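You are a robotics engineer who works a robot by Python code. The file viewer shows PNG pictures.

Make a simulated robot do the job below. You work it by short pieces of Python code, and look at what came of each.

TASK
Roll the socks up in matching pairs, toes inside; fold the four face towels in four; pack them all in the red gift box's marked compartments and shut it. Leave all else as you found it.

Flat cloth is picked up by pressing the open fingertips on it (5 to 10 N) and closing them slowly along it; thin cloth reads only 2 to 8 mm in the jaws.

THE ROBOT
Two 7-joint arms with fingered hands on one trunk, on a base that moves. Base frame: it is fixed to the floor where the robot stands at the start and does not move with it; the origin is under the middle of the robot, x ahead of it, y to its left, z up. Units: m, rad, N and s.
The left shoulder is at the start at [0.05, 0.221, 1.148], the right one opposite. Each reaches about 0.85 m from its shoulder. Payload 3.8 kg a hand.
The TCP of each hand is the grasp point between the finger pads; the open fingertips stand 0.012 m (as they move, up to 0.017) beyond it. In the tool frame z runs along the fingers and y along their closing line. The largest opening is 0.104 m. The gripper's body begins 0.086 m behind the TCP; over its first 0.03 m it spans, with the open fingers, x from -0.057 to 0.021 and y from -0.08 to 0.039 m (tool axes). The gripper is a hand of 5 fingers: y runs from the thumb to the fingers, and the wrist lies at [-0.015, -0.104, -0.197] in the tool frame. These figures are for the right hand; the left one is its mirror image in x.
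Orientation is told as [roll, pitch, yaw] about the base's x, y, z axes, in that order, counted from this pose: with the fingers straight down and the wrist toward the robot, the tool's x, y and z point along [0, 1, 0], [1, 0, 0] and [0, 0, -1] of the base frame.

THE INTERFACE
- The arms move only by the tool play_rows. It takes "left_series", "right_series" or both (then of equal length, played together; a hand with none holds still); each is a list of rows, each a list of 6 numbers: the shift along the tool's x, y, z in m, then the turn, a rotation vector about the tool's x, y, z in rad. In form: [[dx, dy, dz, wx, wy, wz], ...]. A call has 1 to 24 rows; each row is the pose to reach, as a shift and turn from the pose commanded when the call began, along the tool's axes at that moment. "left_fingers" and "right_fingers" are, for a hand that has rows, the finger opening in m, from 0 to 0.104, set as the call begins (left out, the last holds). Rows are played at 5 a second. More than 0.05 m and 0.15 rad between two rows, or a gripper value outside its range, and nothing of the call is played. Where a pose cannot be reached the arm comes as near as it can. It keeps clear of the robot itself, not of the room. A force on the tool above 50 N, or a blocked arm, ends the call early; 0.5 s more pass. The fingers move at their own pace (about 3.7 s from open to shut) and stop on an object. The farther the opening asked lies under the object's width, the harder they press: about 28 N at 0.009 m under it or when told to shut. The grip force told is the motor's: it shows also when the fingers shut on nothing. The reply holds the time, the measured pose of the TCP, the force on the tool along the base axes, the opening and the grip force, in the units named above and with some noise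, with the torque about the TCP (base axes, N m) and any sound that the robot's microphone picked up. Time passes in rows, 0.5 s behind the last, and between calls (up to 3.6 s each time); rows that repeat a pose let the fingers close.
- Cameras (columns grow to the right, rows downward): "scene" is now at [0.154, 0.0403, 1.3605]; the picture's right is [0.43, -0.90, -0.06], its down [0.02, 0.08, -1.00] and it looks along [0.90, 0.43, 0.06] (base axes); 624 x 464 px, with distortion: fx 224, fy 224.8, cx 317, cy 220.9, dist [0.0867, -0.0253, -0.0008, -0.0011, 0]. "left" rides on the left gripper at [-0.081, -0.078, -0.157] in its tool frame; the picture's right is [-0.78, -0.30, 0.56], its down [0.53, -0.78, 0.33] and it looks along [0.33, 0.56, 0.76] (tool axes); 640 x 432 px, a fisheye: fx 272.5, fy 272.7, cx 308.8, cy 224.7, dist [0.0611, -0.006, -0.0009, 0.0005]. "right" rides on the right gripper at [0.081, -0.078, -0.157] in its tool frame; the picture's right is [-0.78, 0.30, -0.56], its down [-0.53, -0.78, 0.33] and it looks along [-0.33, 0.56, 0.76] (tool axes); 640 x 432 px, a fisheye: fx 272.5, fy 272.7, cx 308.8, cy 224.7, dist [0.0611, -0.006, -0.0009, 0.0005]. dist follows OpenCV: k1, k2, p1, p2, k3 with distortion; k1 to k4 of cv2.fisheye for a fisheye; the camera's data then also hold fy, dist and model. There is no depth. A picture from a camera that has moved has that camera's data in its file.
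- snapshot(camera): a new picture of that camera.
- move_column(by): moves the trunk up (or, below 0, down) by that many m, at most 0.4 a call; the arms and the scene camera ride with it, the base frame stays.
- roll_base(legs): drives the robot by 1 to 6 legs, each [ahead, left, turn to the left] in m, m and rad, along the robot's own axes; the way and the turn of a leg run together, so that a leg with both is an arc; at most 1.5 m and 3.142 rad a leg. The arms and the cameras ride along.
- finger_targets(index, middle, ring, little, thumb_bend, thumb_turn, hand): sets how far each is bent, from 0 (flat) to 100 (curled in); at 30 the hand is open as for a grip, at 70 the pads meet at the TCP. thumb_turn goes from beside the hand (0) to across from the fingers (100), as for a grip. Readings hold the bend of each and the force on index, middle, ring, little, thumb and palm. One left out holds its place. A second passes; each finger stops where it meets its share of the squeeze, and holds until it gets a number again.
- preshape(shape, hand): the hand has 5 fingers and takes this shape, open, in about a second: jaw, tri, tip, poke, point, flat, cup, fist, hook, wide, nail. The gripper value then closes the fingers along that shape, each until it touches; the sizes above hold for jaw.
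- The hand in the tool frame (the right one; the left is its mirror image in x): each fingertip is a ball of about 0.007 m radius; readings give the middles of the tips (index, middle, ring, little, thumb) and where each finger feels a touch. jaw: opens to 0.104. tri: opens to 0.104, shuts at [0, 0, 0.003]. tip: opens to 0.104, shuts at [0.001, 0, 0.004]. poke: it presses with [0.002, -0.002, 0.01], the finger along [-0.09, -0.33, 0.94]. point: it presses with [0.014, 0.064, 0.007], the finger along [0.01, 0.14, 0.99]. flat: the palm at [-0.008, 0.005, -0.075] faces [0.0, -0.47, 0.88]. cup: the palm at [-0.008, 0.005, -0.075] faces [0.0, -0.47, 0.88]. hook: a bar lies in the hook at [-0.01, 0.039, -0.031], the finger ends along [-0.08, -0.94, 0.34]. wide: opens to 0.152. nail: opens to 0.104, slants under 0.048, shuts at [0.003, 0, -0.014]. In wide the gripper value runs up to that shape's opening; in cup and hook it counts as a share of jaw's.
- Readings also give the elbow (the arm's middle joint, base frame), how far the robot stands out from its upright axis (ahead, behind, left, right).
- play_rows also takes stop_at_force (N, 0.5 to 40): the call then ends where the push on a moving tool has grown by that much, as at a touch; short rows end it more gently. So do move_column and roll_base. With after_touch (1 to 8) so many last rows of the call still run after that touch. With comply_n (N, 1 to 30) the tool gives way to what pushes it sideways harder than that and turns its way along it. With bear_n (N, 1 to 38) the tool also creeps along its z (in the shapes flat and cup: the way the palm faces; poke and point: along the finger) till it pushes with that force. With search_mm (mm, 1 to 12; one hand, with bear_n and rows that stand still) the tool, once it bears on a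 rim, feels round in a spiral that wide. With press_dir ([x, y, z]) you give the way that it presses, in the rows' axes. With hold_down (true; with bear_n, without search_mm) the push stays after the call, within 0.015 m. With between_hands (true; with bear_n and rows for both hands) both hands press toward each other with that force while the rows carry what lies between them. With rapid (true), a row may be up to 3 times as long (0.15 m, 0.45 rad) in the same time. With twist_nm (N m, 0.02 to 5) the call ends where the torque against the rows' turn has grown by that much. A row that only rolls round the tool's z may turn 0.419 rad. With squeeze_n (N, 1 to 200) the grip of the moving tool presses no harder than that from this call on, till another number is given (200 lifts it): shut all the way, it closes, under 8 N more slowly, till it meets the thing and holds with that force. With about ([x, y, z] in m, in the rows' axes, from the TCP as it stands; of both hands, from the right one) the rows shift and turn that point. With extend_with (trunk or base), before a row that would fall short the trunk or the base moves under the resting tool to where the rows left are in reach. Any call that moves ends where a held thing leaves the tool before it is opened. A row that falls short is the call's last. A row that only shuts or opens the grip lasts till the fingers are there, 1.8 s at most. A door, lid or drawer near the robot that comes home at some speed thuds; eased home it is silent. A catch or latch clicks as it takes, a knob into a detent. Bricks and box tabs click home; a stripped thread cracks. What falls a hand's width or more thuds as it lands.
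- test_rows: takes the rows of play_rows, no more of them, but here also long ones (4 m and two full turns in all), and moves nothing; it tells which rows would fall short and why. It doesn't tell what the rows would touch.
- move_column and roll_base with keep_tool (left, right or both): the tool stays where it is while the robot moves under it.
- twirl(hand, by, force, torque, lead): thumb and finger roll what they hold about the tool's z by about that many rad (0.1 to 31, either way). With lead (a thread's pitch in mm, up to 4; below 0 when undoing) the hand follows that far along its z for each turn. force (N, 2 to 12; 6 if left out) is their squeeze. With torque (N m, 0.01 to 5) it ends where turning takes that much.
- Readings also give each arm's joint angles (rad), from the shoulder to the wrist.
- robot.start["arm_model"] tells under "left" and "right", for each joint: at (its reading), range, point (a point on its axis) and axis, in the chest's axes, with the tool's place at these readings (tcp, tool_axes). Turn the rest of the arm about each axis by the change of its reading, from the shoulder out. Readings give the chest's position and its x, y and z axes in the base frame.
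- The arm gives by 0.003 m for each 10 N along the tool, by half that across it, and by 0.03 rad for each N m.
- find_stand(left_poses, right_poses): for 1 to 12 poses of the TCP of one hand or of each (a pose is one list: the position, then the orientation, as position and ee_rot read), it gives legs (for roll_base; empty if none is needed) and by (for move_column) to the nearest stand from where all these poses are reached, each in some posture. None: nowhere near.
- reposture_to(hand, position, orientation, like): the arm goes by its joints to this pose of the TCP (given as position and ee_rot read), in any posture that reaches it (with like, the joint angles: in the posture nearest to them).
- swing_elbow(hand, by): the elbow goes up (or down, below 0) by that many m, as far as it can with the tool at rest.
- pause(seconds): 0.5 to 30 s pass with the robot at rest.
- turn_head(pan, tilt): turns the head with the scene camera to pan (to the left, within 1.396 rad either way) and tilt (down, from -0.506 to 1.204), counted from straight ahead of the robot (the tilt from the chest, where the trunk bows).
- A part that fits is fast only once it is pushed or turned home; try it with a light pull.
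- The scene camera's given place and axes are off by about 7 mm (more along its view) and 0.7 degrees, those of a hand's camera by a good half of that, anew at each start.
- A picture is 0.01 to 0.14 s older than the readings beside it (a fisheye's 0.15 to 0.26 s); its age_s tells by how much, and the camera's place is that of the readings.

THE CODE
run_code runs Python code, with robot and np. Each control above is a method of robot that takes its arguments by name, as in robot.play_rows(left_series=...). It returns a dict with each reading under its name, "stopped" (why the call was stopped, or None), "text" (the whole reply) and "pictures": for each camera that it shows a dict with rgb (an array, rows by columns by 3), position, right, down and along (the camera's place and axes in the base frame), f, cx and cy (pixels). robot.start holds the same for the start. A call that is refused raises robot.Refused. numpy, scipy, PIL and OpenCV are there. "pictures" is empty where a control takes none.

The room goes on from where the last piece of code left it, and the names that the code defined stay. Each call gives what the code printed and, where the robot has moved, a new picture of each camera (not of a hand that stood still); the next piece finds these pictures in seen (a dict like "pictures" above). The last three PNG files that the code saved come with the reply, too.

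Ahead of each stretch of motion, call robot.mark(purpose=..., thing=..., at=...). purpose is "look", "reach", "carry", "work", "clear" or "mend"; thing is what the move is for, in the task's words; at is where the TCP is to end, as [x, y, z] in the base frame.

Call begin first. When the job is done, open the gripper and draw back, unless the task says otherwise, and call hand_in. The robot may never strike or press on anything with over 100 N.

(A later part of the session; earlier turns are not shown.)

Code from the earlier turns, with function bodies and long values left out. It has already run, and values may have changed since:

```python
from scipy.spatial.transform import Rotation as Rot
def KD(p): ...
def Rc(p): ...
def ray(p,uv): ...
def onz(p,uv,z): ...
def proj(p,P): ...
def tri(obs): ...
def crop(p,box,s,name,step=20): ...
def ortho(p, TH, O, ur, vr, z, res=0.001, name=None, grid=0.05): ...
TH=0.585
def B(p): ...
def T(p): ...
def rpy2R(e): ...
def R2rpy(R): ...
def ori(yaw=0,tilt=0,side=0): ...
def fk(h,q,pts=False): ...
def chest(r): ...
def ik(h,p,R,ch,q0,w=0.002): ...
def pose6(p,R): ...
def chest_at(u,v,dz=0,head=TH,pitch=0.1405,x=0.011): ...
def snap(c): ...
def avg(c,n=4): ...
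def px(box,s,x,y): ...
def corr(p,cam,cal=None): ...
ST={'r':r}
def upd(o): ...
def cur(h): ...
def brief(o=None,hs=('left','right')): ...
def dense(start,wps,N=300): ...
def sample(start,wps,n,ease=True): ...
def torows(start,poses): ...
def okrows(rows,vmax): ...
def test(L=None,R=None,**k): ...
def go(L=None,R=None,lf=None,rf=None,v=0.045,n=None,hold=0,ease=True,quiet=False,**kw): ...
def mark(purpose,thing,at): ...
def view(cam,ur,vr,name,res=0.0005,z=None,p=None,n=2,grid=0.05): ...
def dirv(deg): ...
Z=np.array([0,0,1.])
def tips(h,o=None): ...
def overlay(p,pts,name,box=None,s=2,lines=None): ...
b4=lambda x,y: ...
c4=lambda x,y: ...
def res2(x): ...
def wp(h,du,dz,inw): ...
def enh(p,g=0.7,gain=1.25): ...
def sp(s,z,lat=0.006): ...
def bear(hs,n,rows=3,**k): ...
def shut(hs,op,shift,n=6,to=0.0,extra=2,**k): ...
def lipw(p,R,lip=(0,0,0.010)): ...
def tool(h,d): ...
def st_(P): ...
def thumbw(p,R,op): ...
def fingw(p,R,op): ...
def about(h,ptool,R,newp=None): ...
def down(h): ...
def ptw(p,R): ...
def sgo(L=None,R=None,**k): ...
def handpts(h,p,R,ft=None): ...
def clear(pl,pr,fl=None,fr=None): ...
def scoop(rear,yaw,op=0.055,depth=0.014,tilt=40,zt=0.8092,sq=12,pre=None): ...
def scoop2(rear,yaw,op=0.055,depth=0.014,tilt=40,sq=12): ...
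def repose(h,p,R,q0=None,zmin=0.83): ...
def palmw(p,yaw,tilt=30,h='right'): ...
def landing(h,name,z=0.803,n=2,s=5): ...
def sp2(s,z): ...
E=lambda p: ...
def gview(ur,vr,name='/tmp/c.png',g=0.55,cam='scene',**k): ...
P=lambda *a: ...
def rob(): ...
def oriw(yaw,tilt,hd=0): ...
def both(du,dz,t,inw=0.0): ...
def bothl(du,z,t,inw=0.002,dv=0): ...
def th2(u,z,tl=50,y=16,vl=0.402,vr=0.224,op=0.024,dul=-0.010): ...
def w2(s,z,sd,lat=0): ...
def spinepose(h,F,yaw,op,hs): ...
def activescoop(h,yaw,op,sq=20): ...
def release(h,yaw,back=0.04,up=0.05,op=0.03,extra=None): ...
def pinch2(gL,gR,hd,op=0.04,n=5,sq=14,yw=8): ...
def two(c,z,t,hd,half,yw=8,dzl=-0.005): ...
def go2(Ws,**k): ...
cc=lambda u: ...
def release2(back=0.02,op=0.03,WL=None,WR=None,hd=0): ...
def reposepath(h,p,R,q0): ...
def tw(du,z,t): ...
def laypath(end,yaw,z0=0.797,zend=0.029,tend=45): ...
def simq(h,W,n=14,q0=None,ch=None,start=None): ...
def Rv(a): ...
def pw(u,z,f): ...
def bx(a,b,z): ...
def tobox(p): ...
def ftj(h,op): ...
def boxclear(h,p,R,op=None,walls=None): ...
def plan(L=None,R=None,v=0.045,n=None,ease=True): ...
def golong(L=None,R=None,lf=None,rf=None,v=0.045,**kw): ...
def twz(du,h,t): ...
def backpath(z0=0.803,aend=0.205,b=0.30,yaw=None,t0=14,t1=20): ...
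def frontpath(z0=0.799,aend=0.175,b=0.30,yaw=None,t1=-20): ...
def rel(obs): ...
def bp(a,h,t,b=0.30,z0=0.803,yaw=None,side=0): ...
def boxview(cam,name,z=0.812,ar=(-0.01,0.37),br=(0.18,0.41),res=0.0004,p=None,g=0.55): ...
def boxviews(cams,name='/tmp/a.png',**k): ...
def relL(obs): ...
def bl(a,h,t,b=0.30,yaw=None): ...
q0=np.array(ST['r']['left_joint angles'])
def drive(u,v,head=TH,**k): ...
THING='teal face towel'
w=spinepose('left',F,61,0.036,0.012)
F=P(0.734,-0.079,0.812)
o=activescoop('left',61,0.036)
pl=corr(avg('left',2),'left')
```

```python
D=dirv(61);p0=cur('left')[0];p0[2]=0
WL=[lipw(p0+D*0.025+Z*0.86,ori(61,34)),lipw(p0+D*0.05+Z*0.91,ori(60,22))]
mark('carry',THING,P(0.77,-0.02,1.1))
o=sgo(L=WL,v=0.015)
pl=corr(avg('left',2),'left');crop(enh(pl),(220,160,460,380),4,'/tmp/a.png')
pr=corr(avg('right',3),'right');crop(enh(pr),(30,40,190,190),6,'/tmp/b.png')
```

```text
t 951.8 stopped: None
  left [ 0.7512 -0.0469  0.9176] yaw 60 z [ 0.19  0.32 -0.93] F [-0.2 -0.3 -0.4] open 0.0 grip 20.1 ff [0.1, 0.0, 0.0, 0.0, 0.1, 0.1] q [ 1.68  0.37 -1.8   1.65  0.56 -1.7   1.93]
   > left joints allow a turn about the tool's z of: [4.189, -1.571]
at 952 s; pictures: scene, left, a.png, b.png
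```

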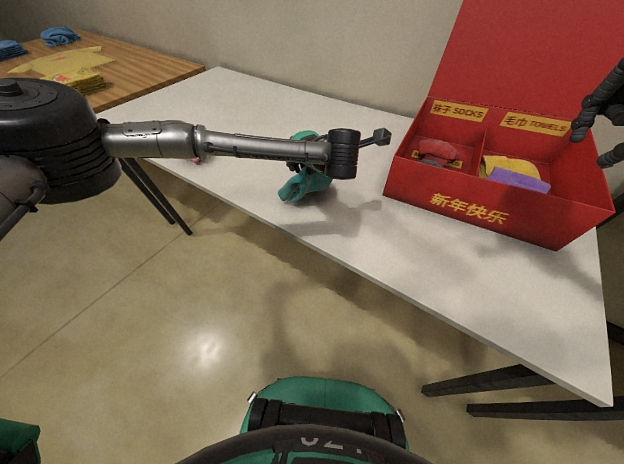

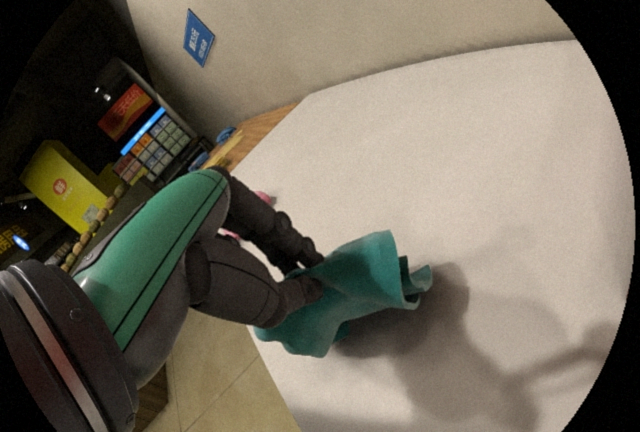

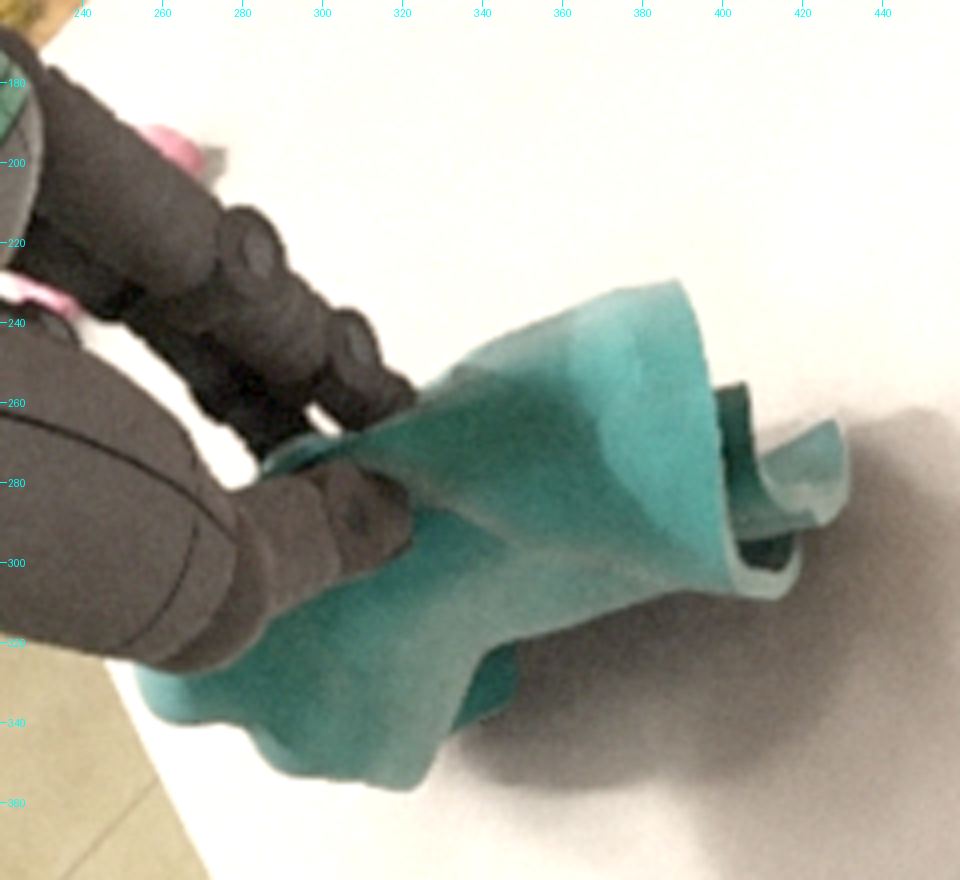

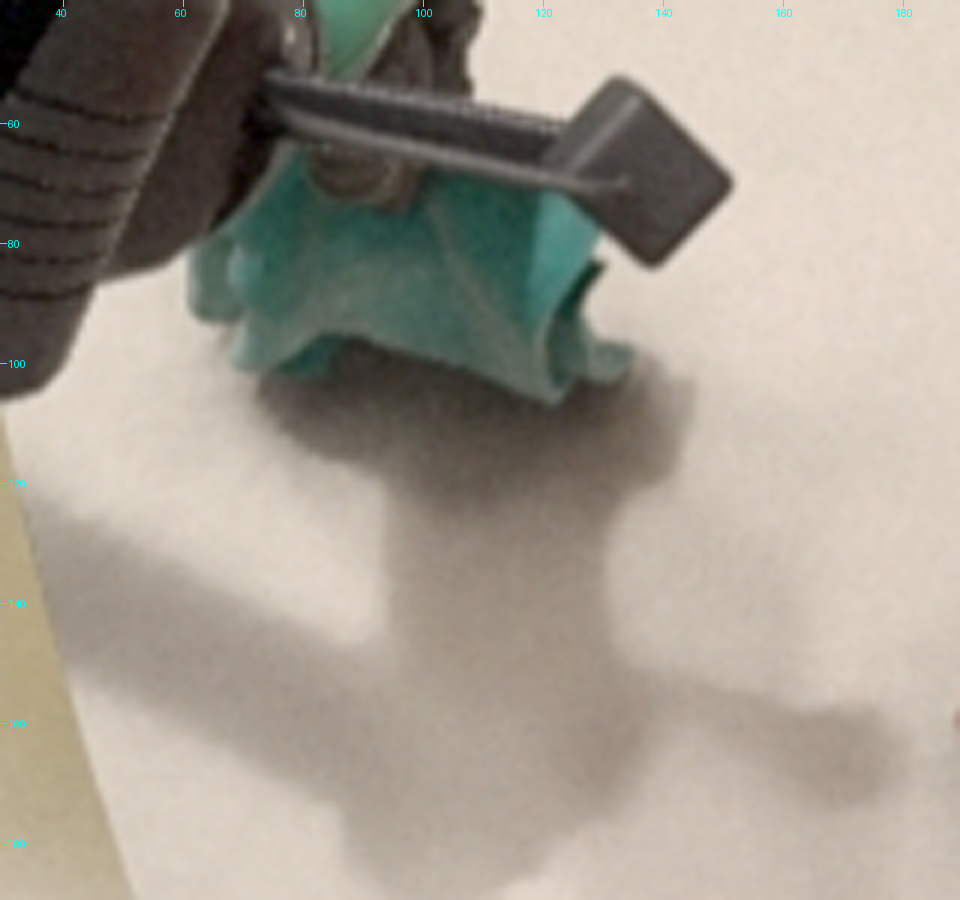

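```python
WL=[lipw(p0+D*0.065+Z*0.975,ori(55,8)),(P(0.70,0.03,1.08),ori(27,0))]
o=sgo(L=WL,v=0.02)
ps=corr(avg('scene',3),'scene');c=proj(ps,B(cur('left')[0][None]))[0].astype(int);crop(enh(ps),(c[0]-70,c[1]-30,c[0]+80,c[1]+120),6,'/tmp/a.png')
pr=corr(avg('right',3),'right');c=proj(pr,B(cur('left')[0][None]))[0].astype(int);print(c);crop(enh(pr),(max(0,c[0]-80),max(0,c[1]-30),c[0]+80,c[1]+120),6,'/tmp/b.png')
```

```text
t 955.0 stopped: None
  left [0.6999 0.0303 1.0798] yaw 27 z [-0. -0. -1.] F [ 0.1 -0.1 -0.2] open 0.0 grip 20.1 ff [0.1, 0.0, 0.0, 0.0, 0.0, 0.0] q [ 1.89  0.83 -1.44  1.7   1.23 -1.4   0.87]
   > left joints allow a turn about the tool's z of: [2.094, -1.92]
[ 54 -50]
at 956 s; pictures: scene, left, a.png, b.png
```

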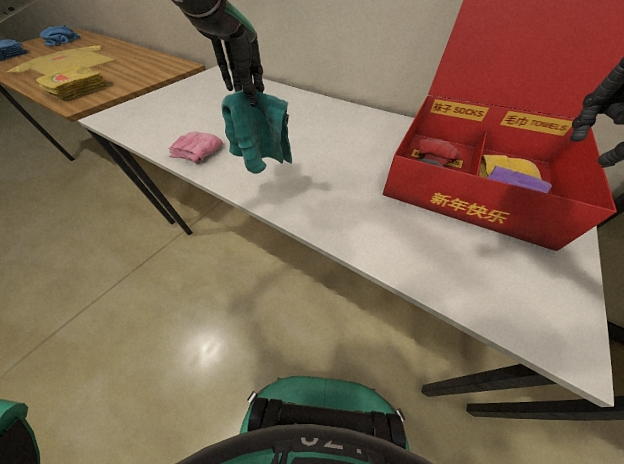

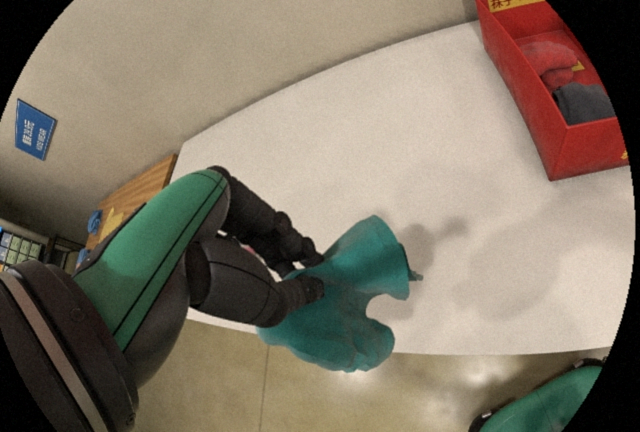

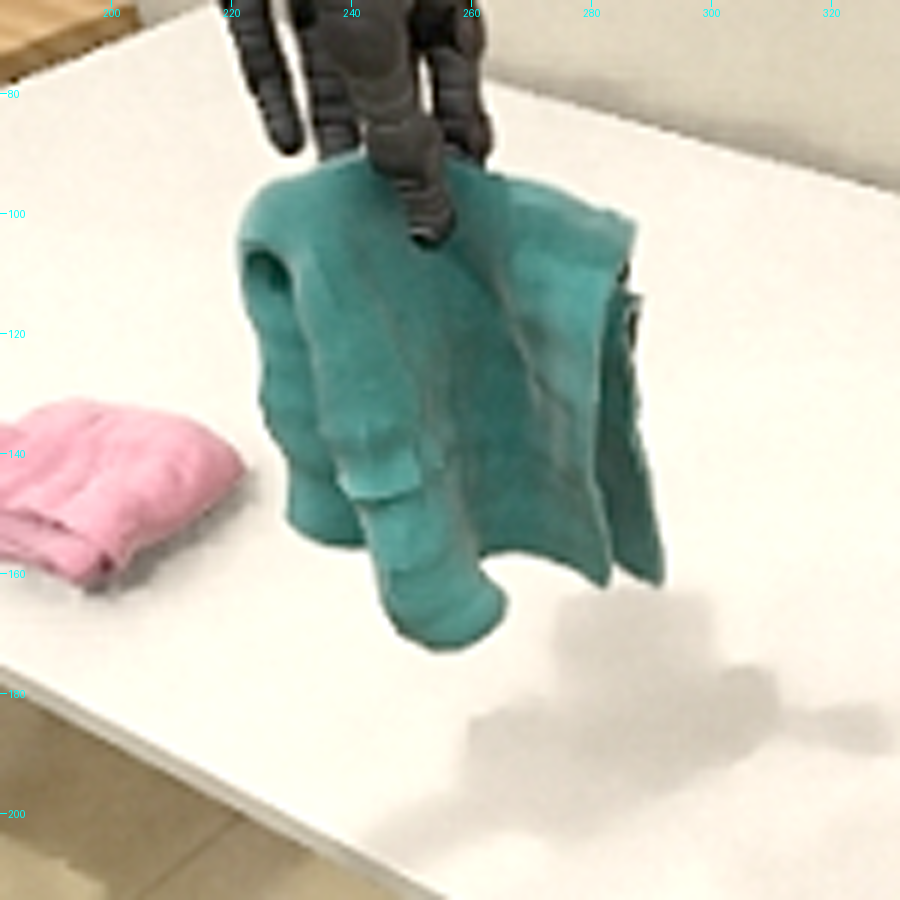

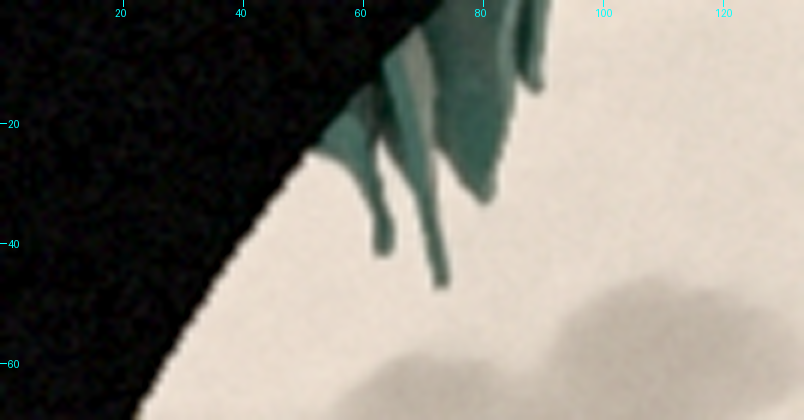

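```python
q0=np.array(ST['r']['right_joint angles']);F=P(0.755,0.39,0.825)
for ur,vr,hdg in [(0.27,0.25,27),(0.27,0.27,12),(0.27,0.30,0)]:
    ch=chest_at(ur,vr,0,TH+np.radians(hdg))
    Rz=Rot.from_euler('z',np.radians(hdg)-(rob()[2]-TH)).as_matrix();st=(P(ur,vr,0)+Rz@(cur('right')[0]-P(*rob()[:2],0)),Rz@cur('right')[1])
    W=[fingw(F+Z*0.07,ori(90,12),0.036),fingw(F,ori(90,16),0.036),fingw(F,ori(90,30),0.02),fingw(F,ori(90,41),0.008)]
    q=simq('right',W,20,q0=q0,ch=ch,start=st);print(ur,vr,hdg,st[0].round(2),q[:,-1].max().round(4),np.abs(np.diff(q[:,:7],axis=0)).max().round(2));print(q[-5:].round(2))
```

```text
0.27 0.25 27 [0.8  0.18 1.1 ] 0.0 0.24
[[ 1.26  1.13 -1.57  1.87  2.07 -0.36 -0.95  0.  ]
 [ 1.09  1.13 -1.42  1.85  2.25 -0.35 -1.19  0.  ]
 [ 0.91  1.11 -1.25  1.82  2.42 -0.37 -1.41  0.  ]
 [ 0.75  1.08 -1.09  1.79  2.55 -0.41 -1.61  0.  ]
 [ 0.61  1.04 -0.95  1.76  2.66 -0.46 -1.77  0.  ]]
0.27 0.27 12 [0.76 0.06 1.1 ] 0.0 0.22
[[ 1.27  0.77 -1.5   1.67  1.94 -0.57 -0.89  0.  ]
 [ 1.16  0.78 -1.4   1.65  2.06 -0.55 -1.07  0.  ]
 [ 1.04  0.77 -1.29  1.62  2.17 -0.56 -1.24  0.  ]
 [ 0.92  0.75 -1.18  1.59  2.28 -0.59 -1.41  0.  ]
 [ 0.82  0.71 -1.07  1.55  2.37 -0.64 -1.56  0.  ]]
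0.27 0.3 0 [ 0.71 -0.    1.1 ] 0.0 0.21
[[ 1.28  0.52 -1.46  1.49  1.93 -0.74 -0.97  0.  ]
 [ 1.19  0.54 -1.38  1.47  2.02 -0.73 -1.11  0.  ]
 [ 1.09  0.53 -1.29  1.44  2.11 -0.74 -1.26  0.  ]
 [ 0.99  0.51 -1.2   1.4   2.21 -0.76 -1.41  0.  ]
 [ 0.91  0.48 -1.11  1.35  2.3  -0.81 -1.55  0.  ]]
at 956 s; pictures: none, as the robot has not moved
```

```python
THING='pink face towel'
mark('reach',THING,P(0.755,0.365,0.89))
o=upd(robot.preshape(shape='jaw',hand='right'))
o=drive(0.27,0.28,TH+np.radians(8));brief(o)
gview((0.62,0.90),(0.28,0.58),'/tmp/a.png',z=0.812,res=0.0004)
```

```text
robot [0.269 0.278 0.727]
t 961.0 stopped: None
  left [0.8322 0.5367 1.0793] yaw 8 z [-0. -0. -1.] F [-0.3 -0.1 -0.6] open 0.0 grip 20.2 ff [0.0, 0.0, 0.0, 0.0, 0.0, 0.1] q [ 1.88  0.83 -1.44  1.69  1.23 -1.4   0.87]
  right [0.7433 0.043  1.1002] yaw 10 z [-0. -0. -1.] F [ 0.6 -0.4  0.6] open 0.096 grip 0.0 ff [0.1, 0.0, 0.0, 0.0, 0.0, 0.0] q [ 2.14  1.52 -1.51  2.22  1.48 -1.44  0.68]
at 962 s; pictures: scene, right, left, a.png
```

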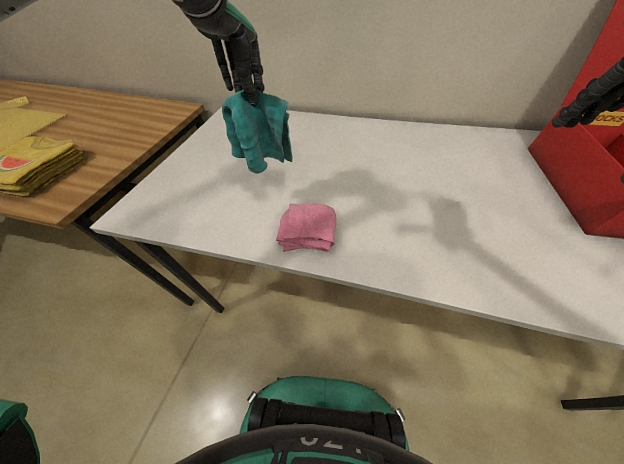

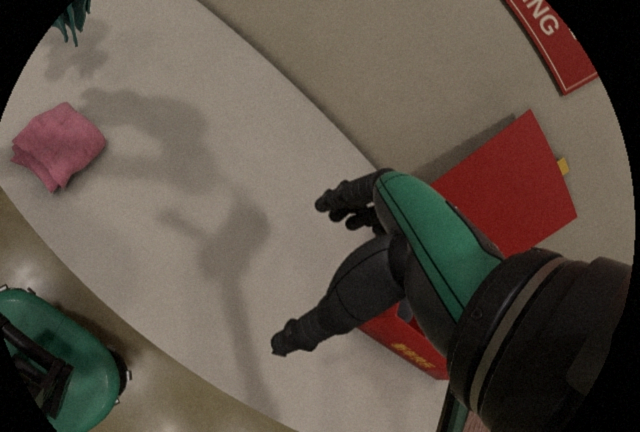

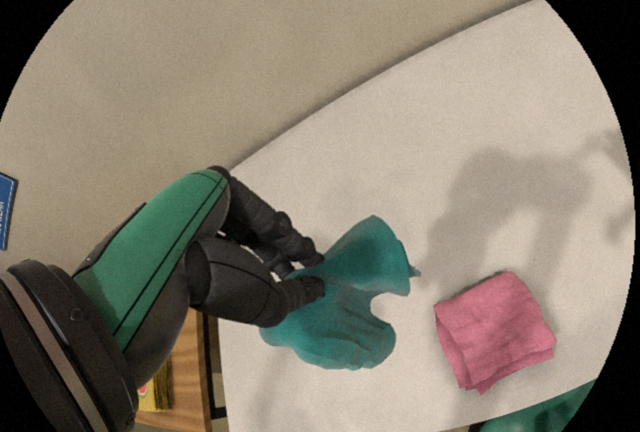

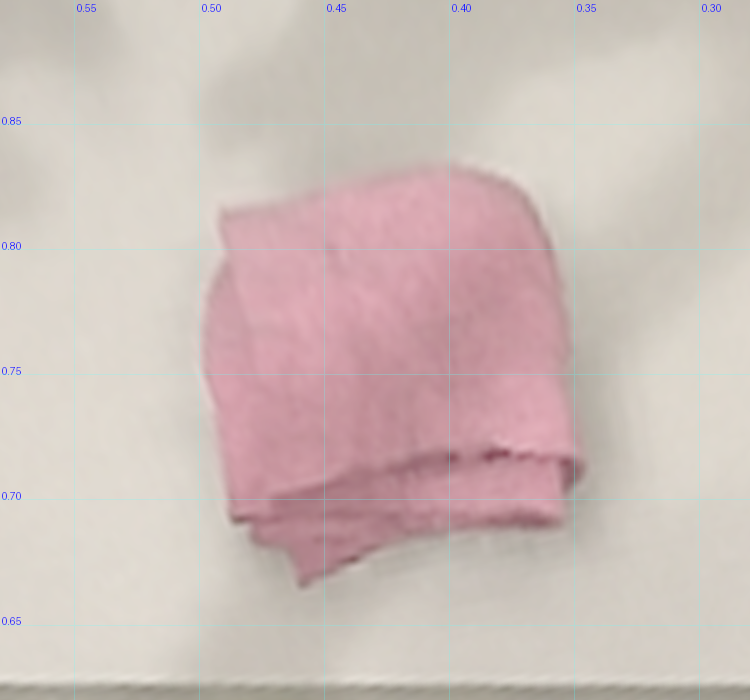

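```python
F=P(0.757,0.39,0.875);w=spinepose('right',F,94,0.036,0.013)
mark('reach',THING,w[0])
o=sgo(R=[(P(0.755,0.26,0.97),ori(65,6)),w],L=[(P(0.83,0.68,1.10),ori(8,0))],rf=0.036,v=0.04)
p=landing('right','/tmp/b.png',z=0.81)
gview((0.62,0.90),(0.28,0.58),'/tmp/a.png',z=0.812,res=0.0004,cam='right')
```

```text
t 966.3 stopped: None
  left [0.83   0.6794 1.1009] yaw 8 z [-0. -0. -1.] F [-0.1 -0.3 -0.6] open 0.0 grip 20.3 ff [0.0, 0.1, 0.1, 0.0, 0.1, 0.1] q [ 1.88  1.03 -1.38  1.52  1.34 -1.35  0.5 ]
  right [0.7585 0.3645 0.8722] yaw 94 z [-0.02  0.26 -0.97] F [ 0.5 -0.9  0.7] open 0.0346 grip 0.0 ff [0.1, 0.0, 0.0, 0.1, 0.1, 0.0] q [ 1.45  0.69 -1.56  1.63  2.04 -0.73 -0.9 ]
   > left joints allow a turn about the tool's z of: [1.396, -2.094]
   > right joints allow a turn about the tool's z of: [0.349, -2.443]
at 967 s; pictures: scene, right, left, b.png, a.png
```

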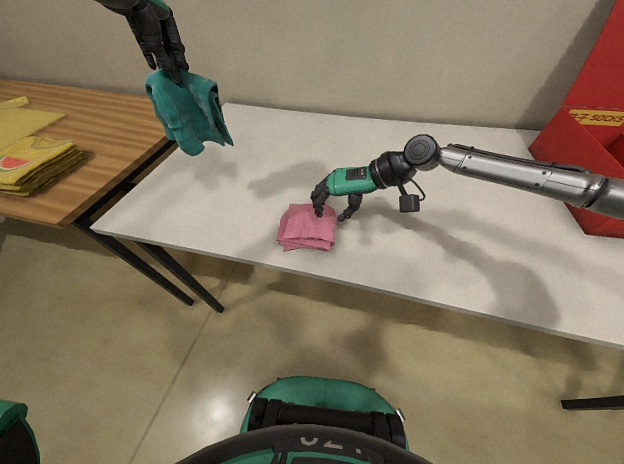

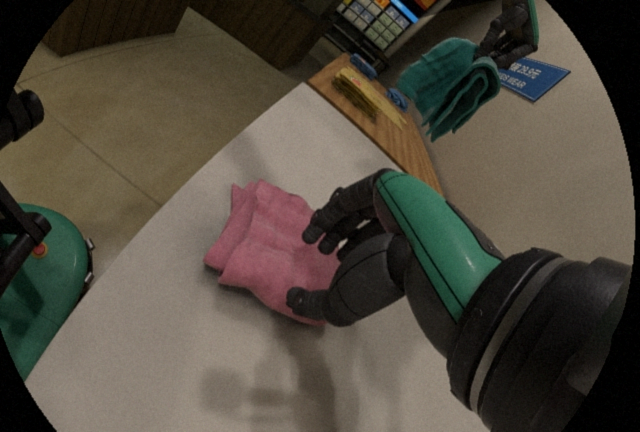

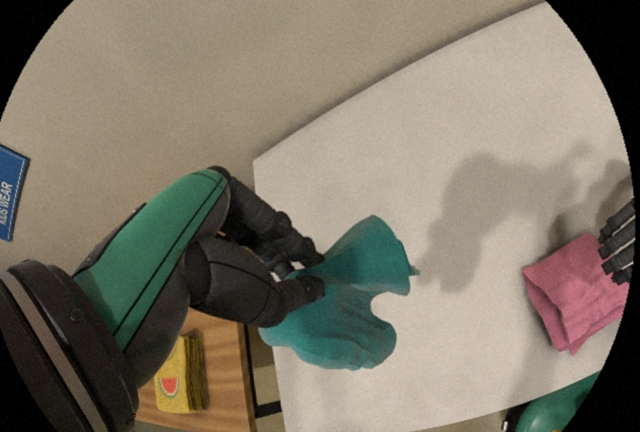

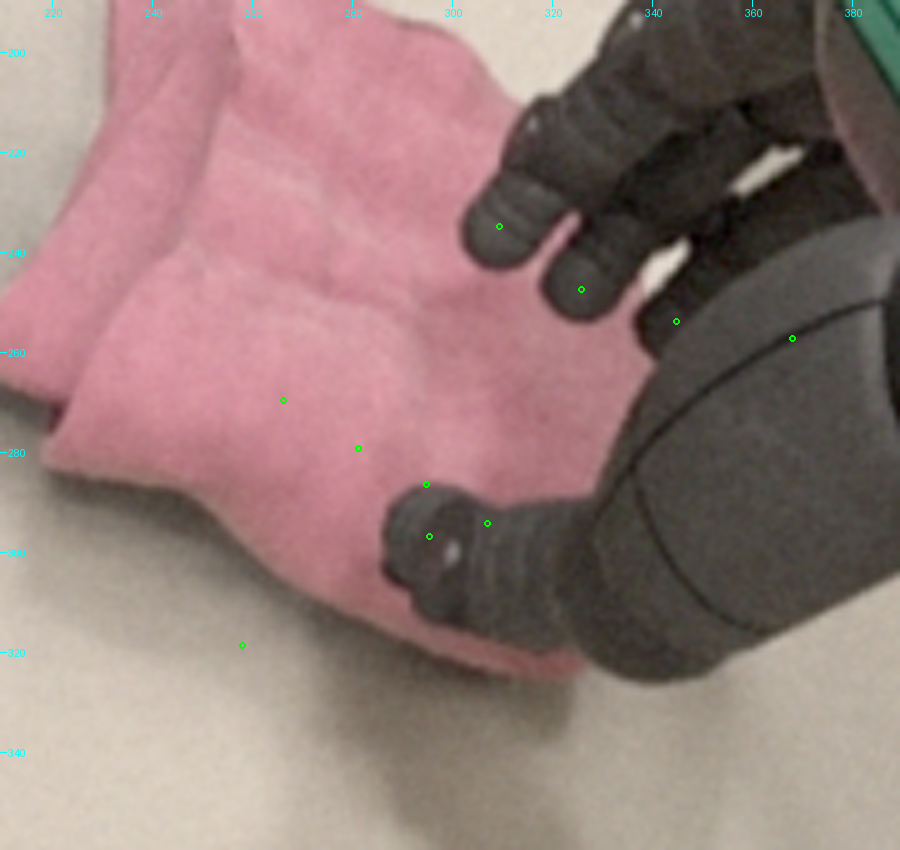

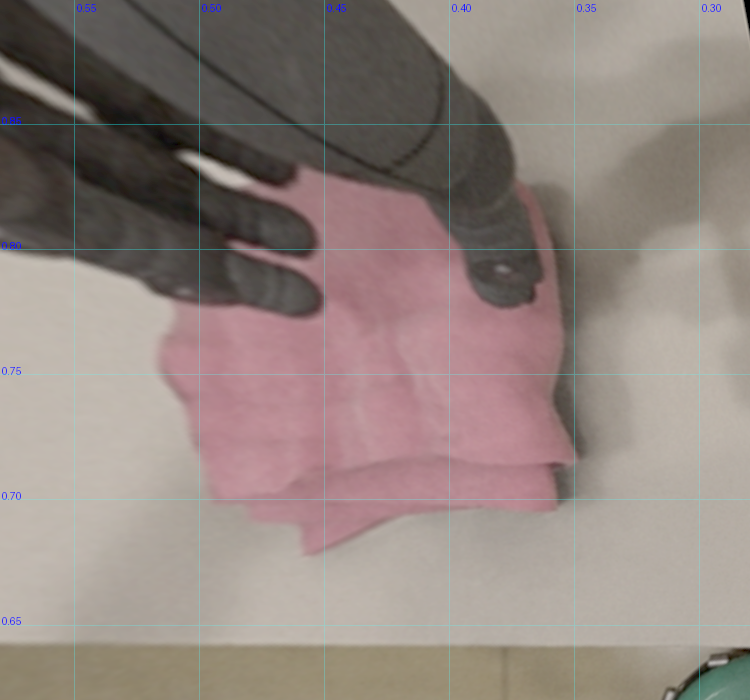

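```python
pr=corr(avg('right',4),'right');crop(enh(pr,0.6,1.4),(390,10,540,150),7,'/tmp/b.png');prT=pr;psT=corr(avg('scene',4),'scene');plT=corr(avg('left',2),'left');pLT=cur('left');crop(enh(psT),(130,50,250,170),8,'/tmp/c.png')
F=P(0.761,0.392,0.843);go(R=[spinepose('right',F,94,0.036,0.014)],v=0.018,quiet=True)
F=P(0.761,0.392,0.816);o=go(R=[spinepose('right',F,94,0.036,0.014)],v=0.005,ease=False,stop_at_force=2.5);print(tips('right').round(3))
mark('work',THING,cur('right')[0])
o=activescoop('right',94,0.036);brief(o,['right'])
pr=corr(avg('right',2),'right');overlay(enh(pr),tips('right'),'/tmp/a.png',(180,160,400,360),4)
```

```text
t 970.3 stopped: stopped in row 6 (right hand): the force on the tool changed by as much as was asked; the commanded pose now lies on the row's line, as far along as the tool got
  right [0.7631 0.3668 0.8227] yaw 94 z [-0.02  0.29 -0.96] F [ 0.3 -0.8  1.9] open 0.0348 grip 0.1 ff [0.1, 0.0, 0.1, 0.0, 0.4, 0.1] q [ 1.31  0.65 -1.52  1.53  2.05 -0.69 -1.04]
   > right_touch: [-, -, -, -, [0.0043, -0.0292, 0.0121]]
   > right joints allow a turn about the tool's z of: [0.349, -2.269]
   > stopped in row 6 (right hand): the force on the tool changed by as much as was asked; the commanded pose now lies on the row's line, as far along as the tool got
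[[0.755 0.392 0.826]
 [0.773 0.392 0.826]
 [0.789 0.394 0.831]
 [0.804 0.393 0.843]
 [0.765 0.344 0.813]]
stack 0.0157
t 973.0 stopped: None
  right [0.761  0.3813 0.823 ] yaw 94 z [-0.05  0.66 -0.75] F [ 0.  -1.1  3.2] open 0.0 grip 19.7 ff [0.0, 0.1, 0.0, 0.0, 0.0, 0.0] q [ 0.92  0.61 -1.14  1.39  2.42 -0.79 -1.61]
   > right joints allow a turn about the tool's z of: [1.222, -1.92]
at 973 s; pictures: scene, right, b.png, c.png, a.png
```

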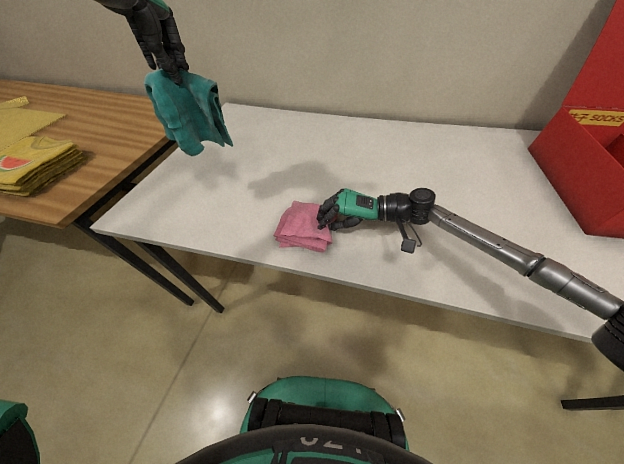

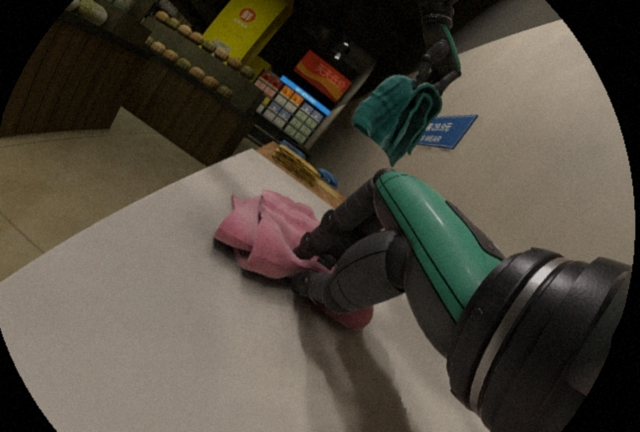

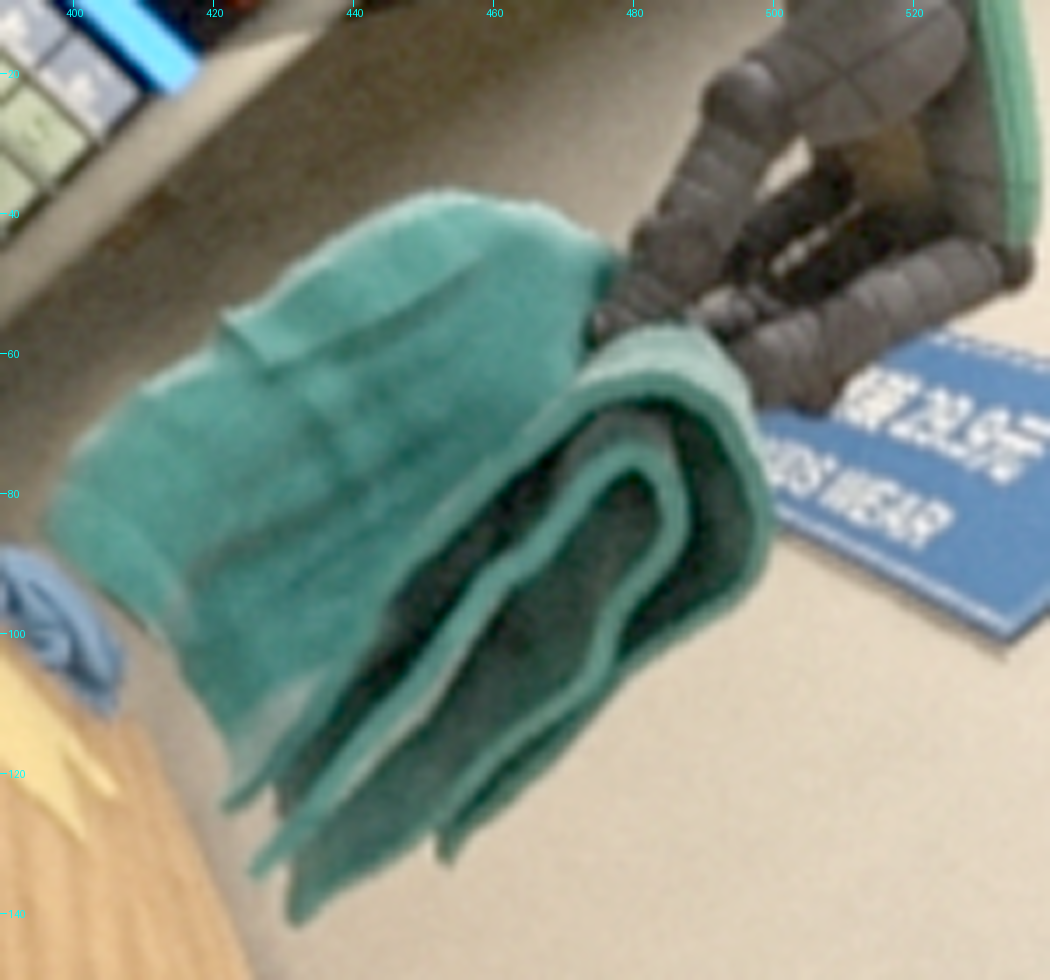

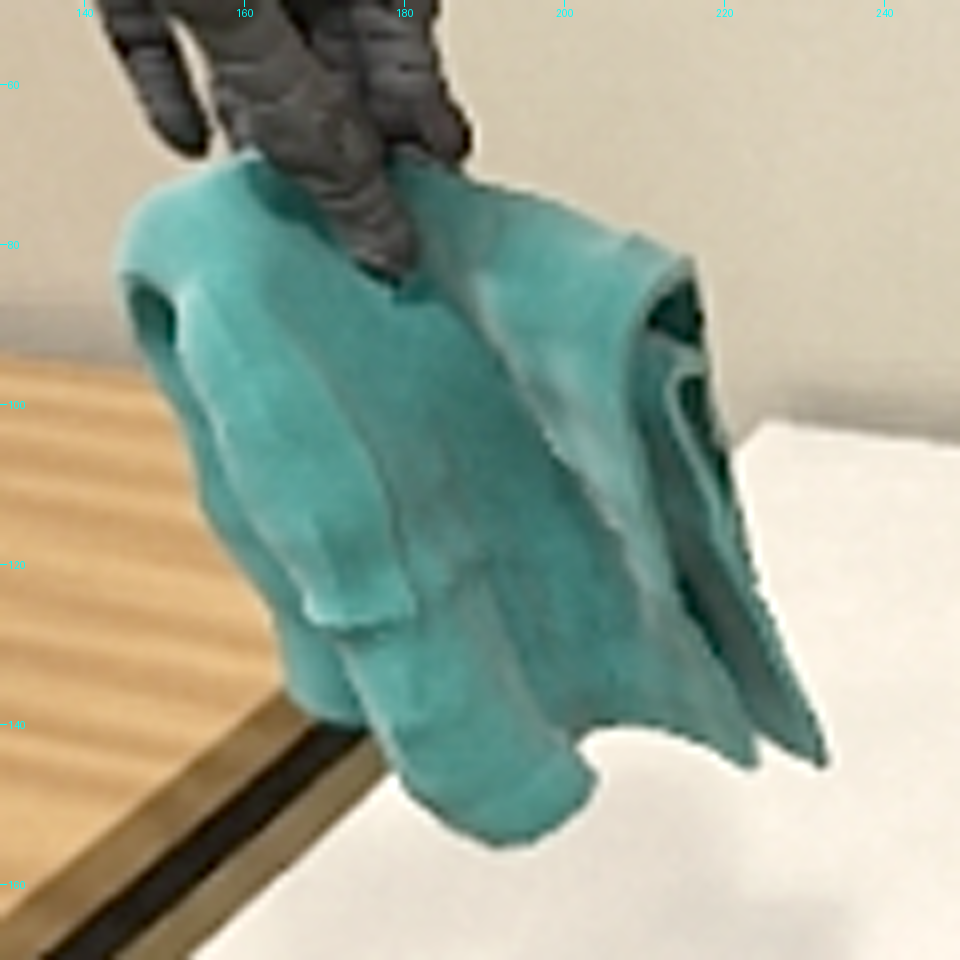

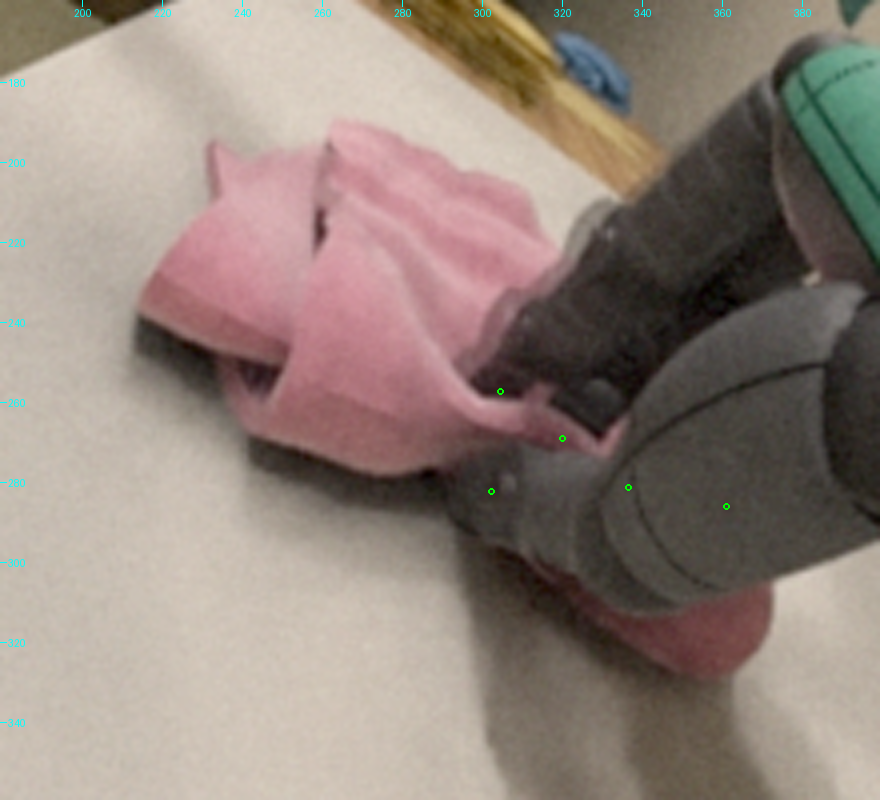

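```python
D=dirv(94);p0=cur('right')[0].copy();p0[2]=0
WR=[lipw(p0+D*0.02+Z*0.865,ori(94,34)),lipw(p0+D*0.04+Z*0.92,ori(93,22)),lipw(p0+D*0.045+Z*0.985,ori(88,8))]
mark('carry',THING,P(0.85,0.27,1.12))
o=sgo(R=WR,v=0.018,quiet=True)
o=sgo(R=[(P(0.86,0.27,1.12),ori(17,6))],L=[(P(0.79,0.60,1.12),ori(8,0))],v=0.03)
ps=corr(avg('scene',3),'scene');c=proj(ps,B(cur('right')[0][None]))[0].astype(int);crop(enh(ps),(c[0]-70,c[1]-30,c[0]+80,c[1]+120),6,'/tmp/a.png')
pl=corr(avg('left',3),'left');c=proj(pl,B(cur('right')[0][None]))[0].astype(int);print(c);crop(enh(pl),(max(0,c[0]-120),max(0,c[1]-30),min(640,c[0]+60),c[1]+140),5,'/tmp/b.png')
```

```text
t 979.8 stopped: None
  left [0.7899 0.5995 1.1203] yaw 8 z [-0. -0. -1.] F [-0.2  0.1 -0.6] open 0.0 grip 20.1 ff [0.0, 0.0, 0.0, 0.0, 0.0, 0.1] q [ 1.92  1.02 -1.34  1.77  1.32 -1.47  0.74]
  right [0.8599 0.2698 1.1198] yaw 17 z [ 0.1   0.03 -0.99] F [ 0.5 -0.2  0.1] open 0.0 grip 20.0 ff [0.0, 0.0, 0.0, 0.0, 0.1, 0.0] q [ 2.31  0.69 -1.87  1.74  1.44 -1.12  0.96]
   > left joints allow a turn about the tool's z of: [1.92, -2.094]
   > right joints allow a turn about the tool's z of: [2.094, -2.094]
[629  18]
at 981 s; pictures: scene, right, left, a.png, b.png
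```

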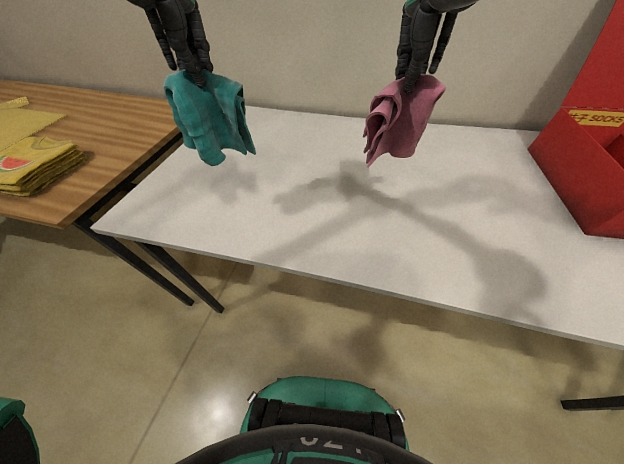

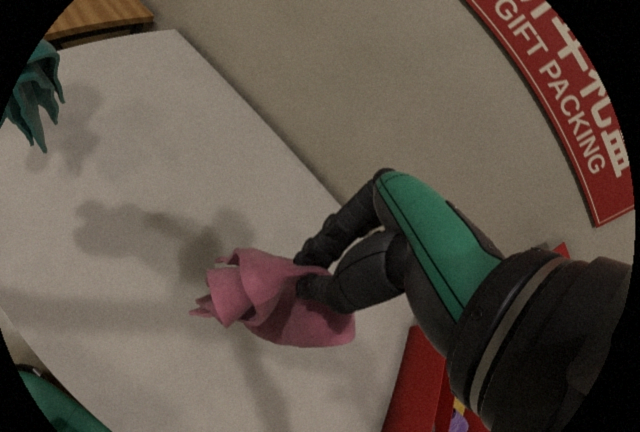

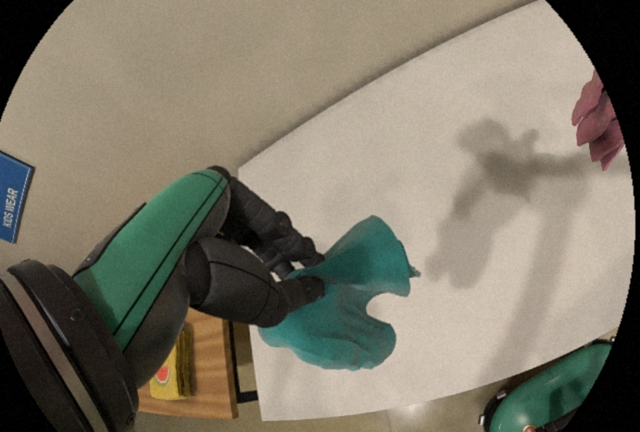

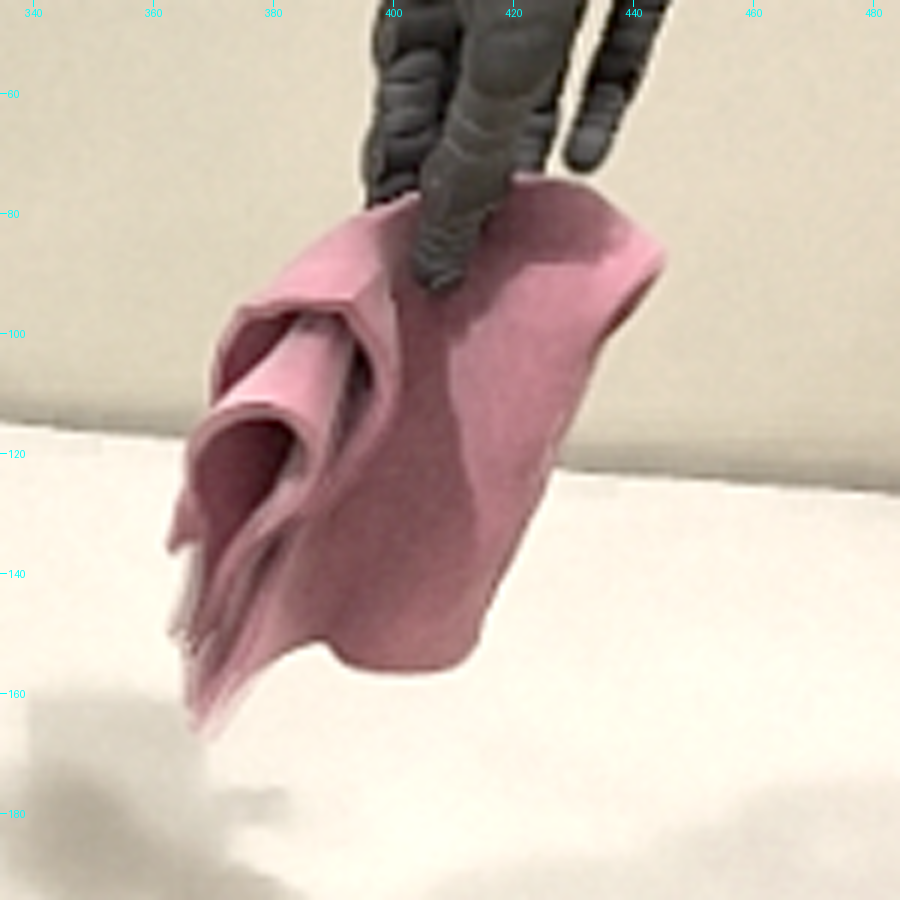

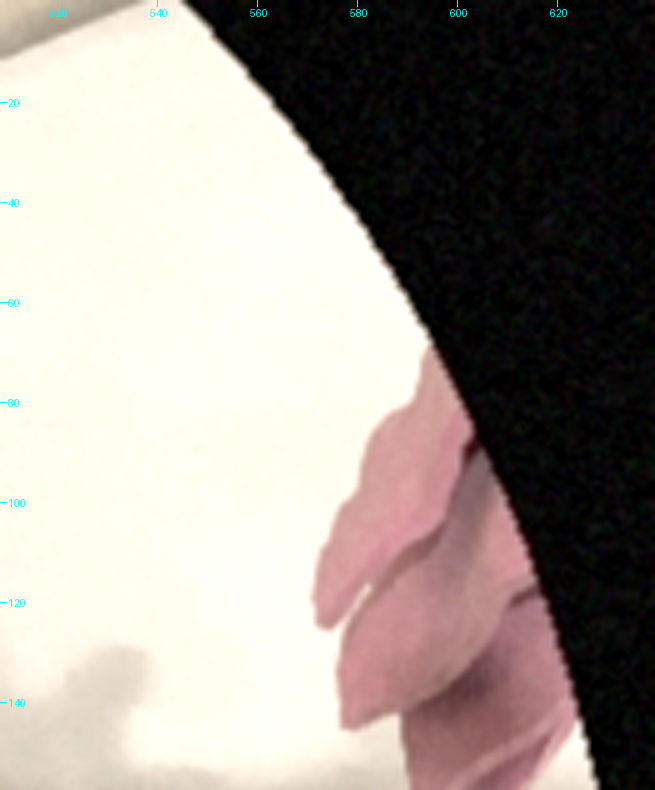

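```python
mark('carry','pink and teal face towels',P(1.006,-0.535,1.12))
o=drive(0.435,-0.385,TH+np.radians(-6));brief(o)
ps=corr(avg('scene',3),'scene');pl=corr(avg('left',3),'left');pr=corr(avg('right',3),'right')
K=np.array([bx(0,0,0.928),bx(0,0.402,0.928),bx(0.358,0,0.928),bx(0.358,0.402,0.928),bx(0.004,0.2,0.857),bx(0.354,0.2,0.857)])
overlay(enh(ps),K,'/tmp/a.png',(210,60,450,260),5)
overlay(enh(pl),K,'/tmp/b.png',(280,20,640,400),3)
overlay(enh(pr,0.6,1.4),K,'/tmp/c.png',(0,70,360,432),3)
```

```text
robot [ 0.445 -0.384  0.484]
t 985.4 stopped: None
  left [ 1.0204 -0.2008  1.1204] yaw -6 z [-0. -0. -1.] F [-0.2  0.1 -0.7] open 0.0 grip 19.7 ff [0.0, 0.0, 0.0, 0.1, 0.0, 0.1] q [ 1.92  1.02 -1.34  1.77  1.32 -1.47  0.73]
  right [ 1.0101 -0.5378  1.1191] yaw 3 z [ 0.11  0.   -0.99] F [ 0.3 -0.5  0.3] open 0.0 grip 20.5 ff [0.0, 0.0, 0.0, 0.0, 0.1, 0.0] q [ 2.31  0.69 -1.87  1.74  1.44 -1.12  0.96]
at 988 s; pictures: scene, right, left, a.png, b.png, c.png
```

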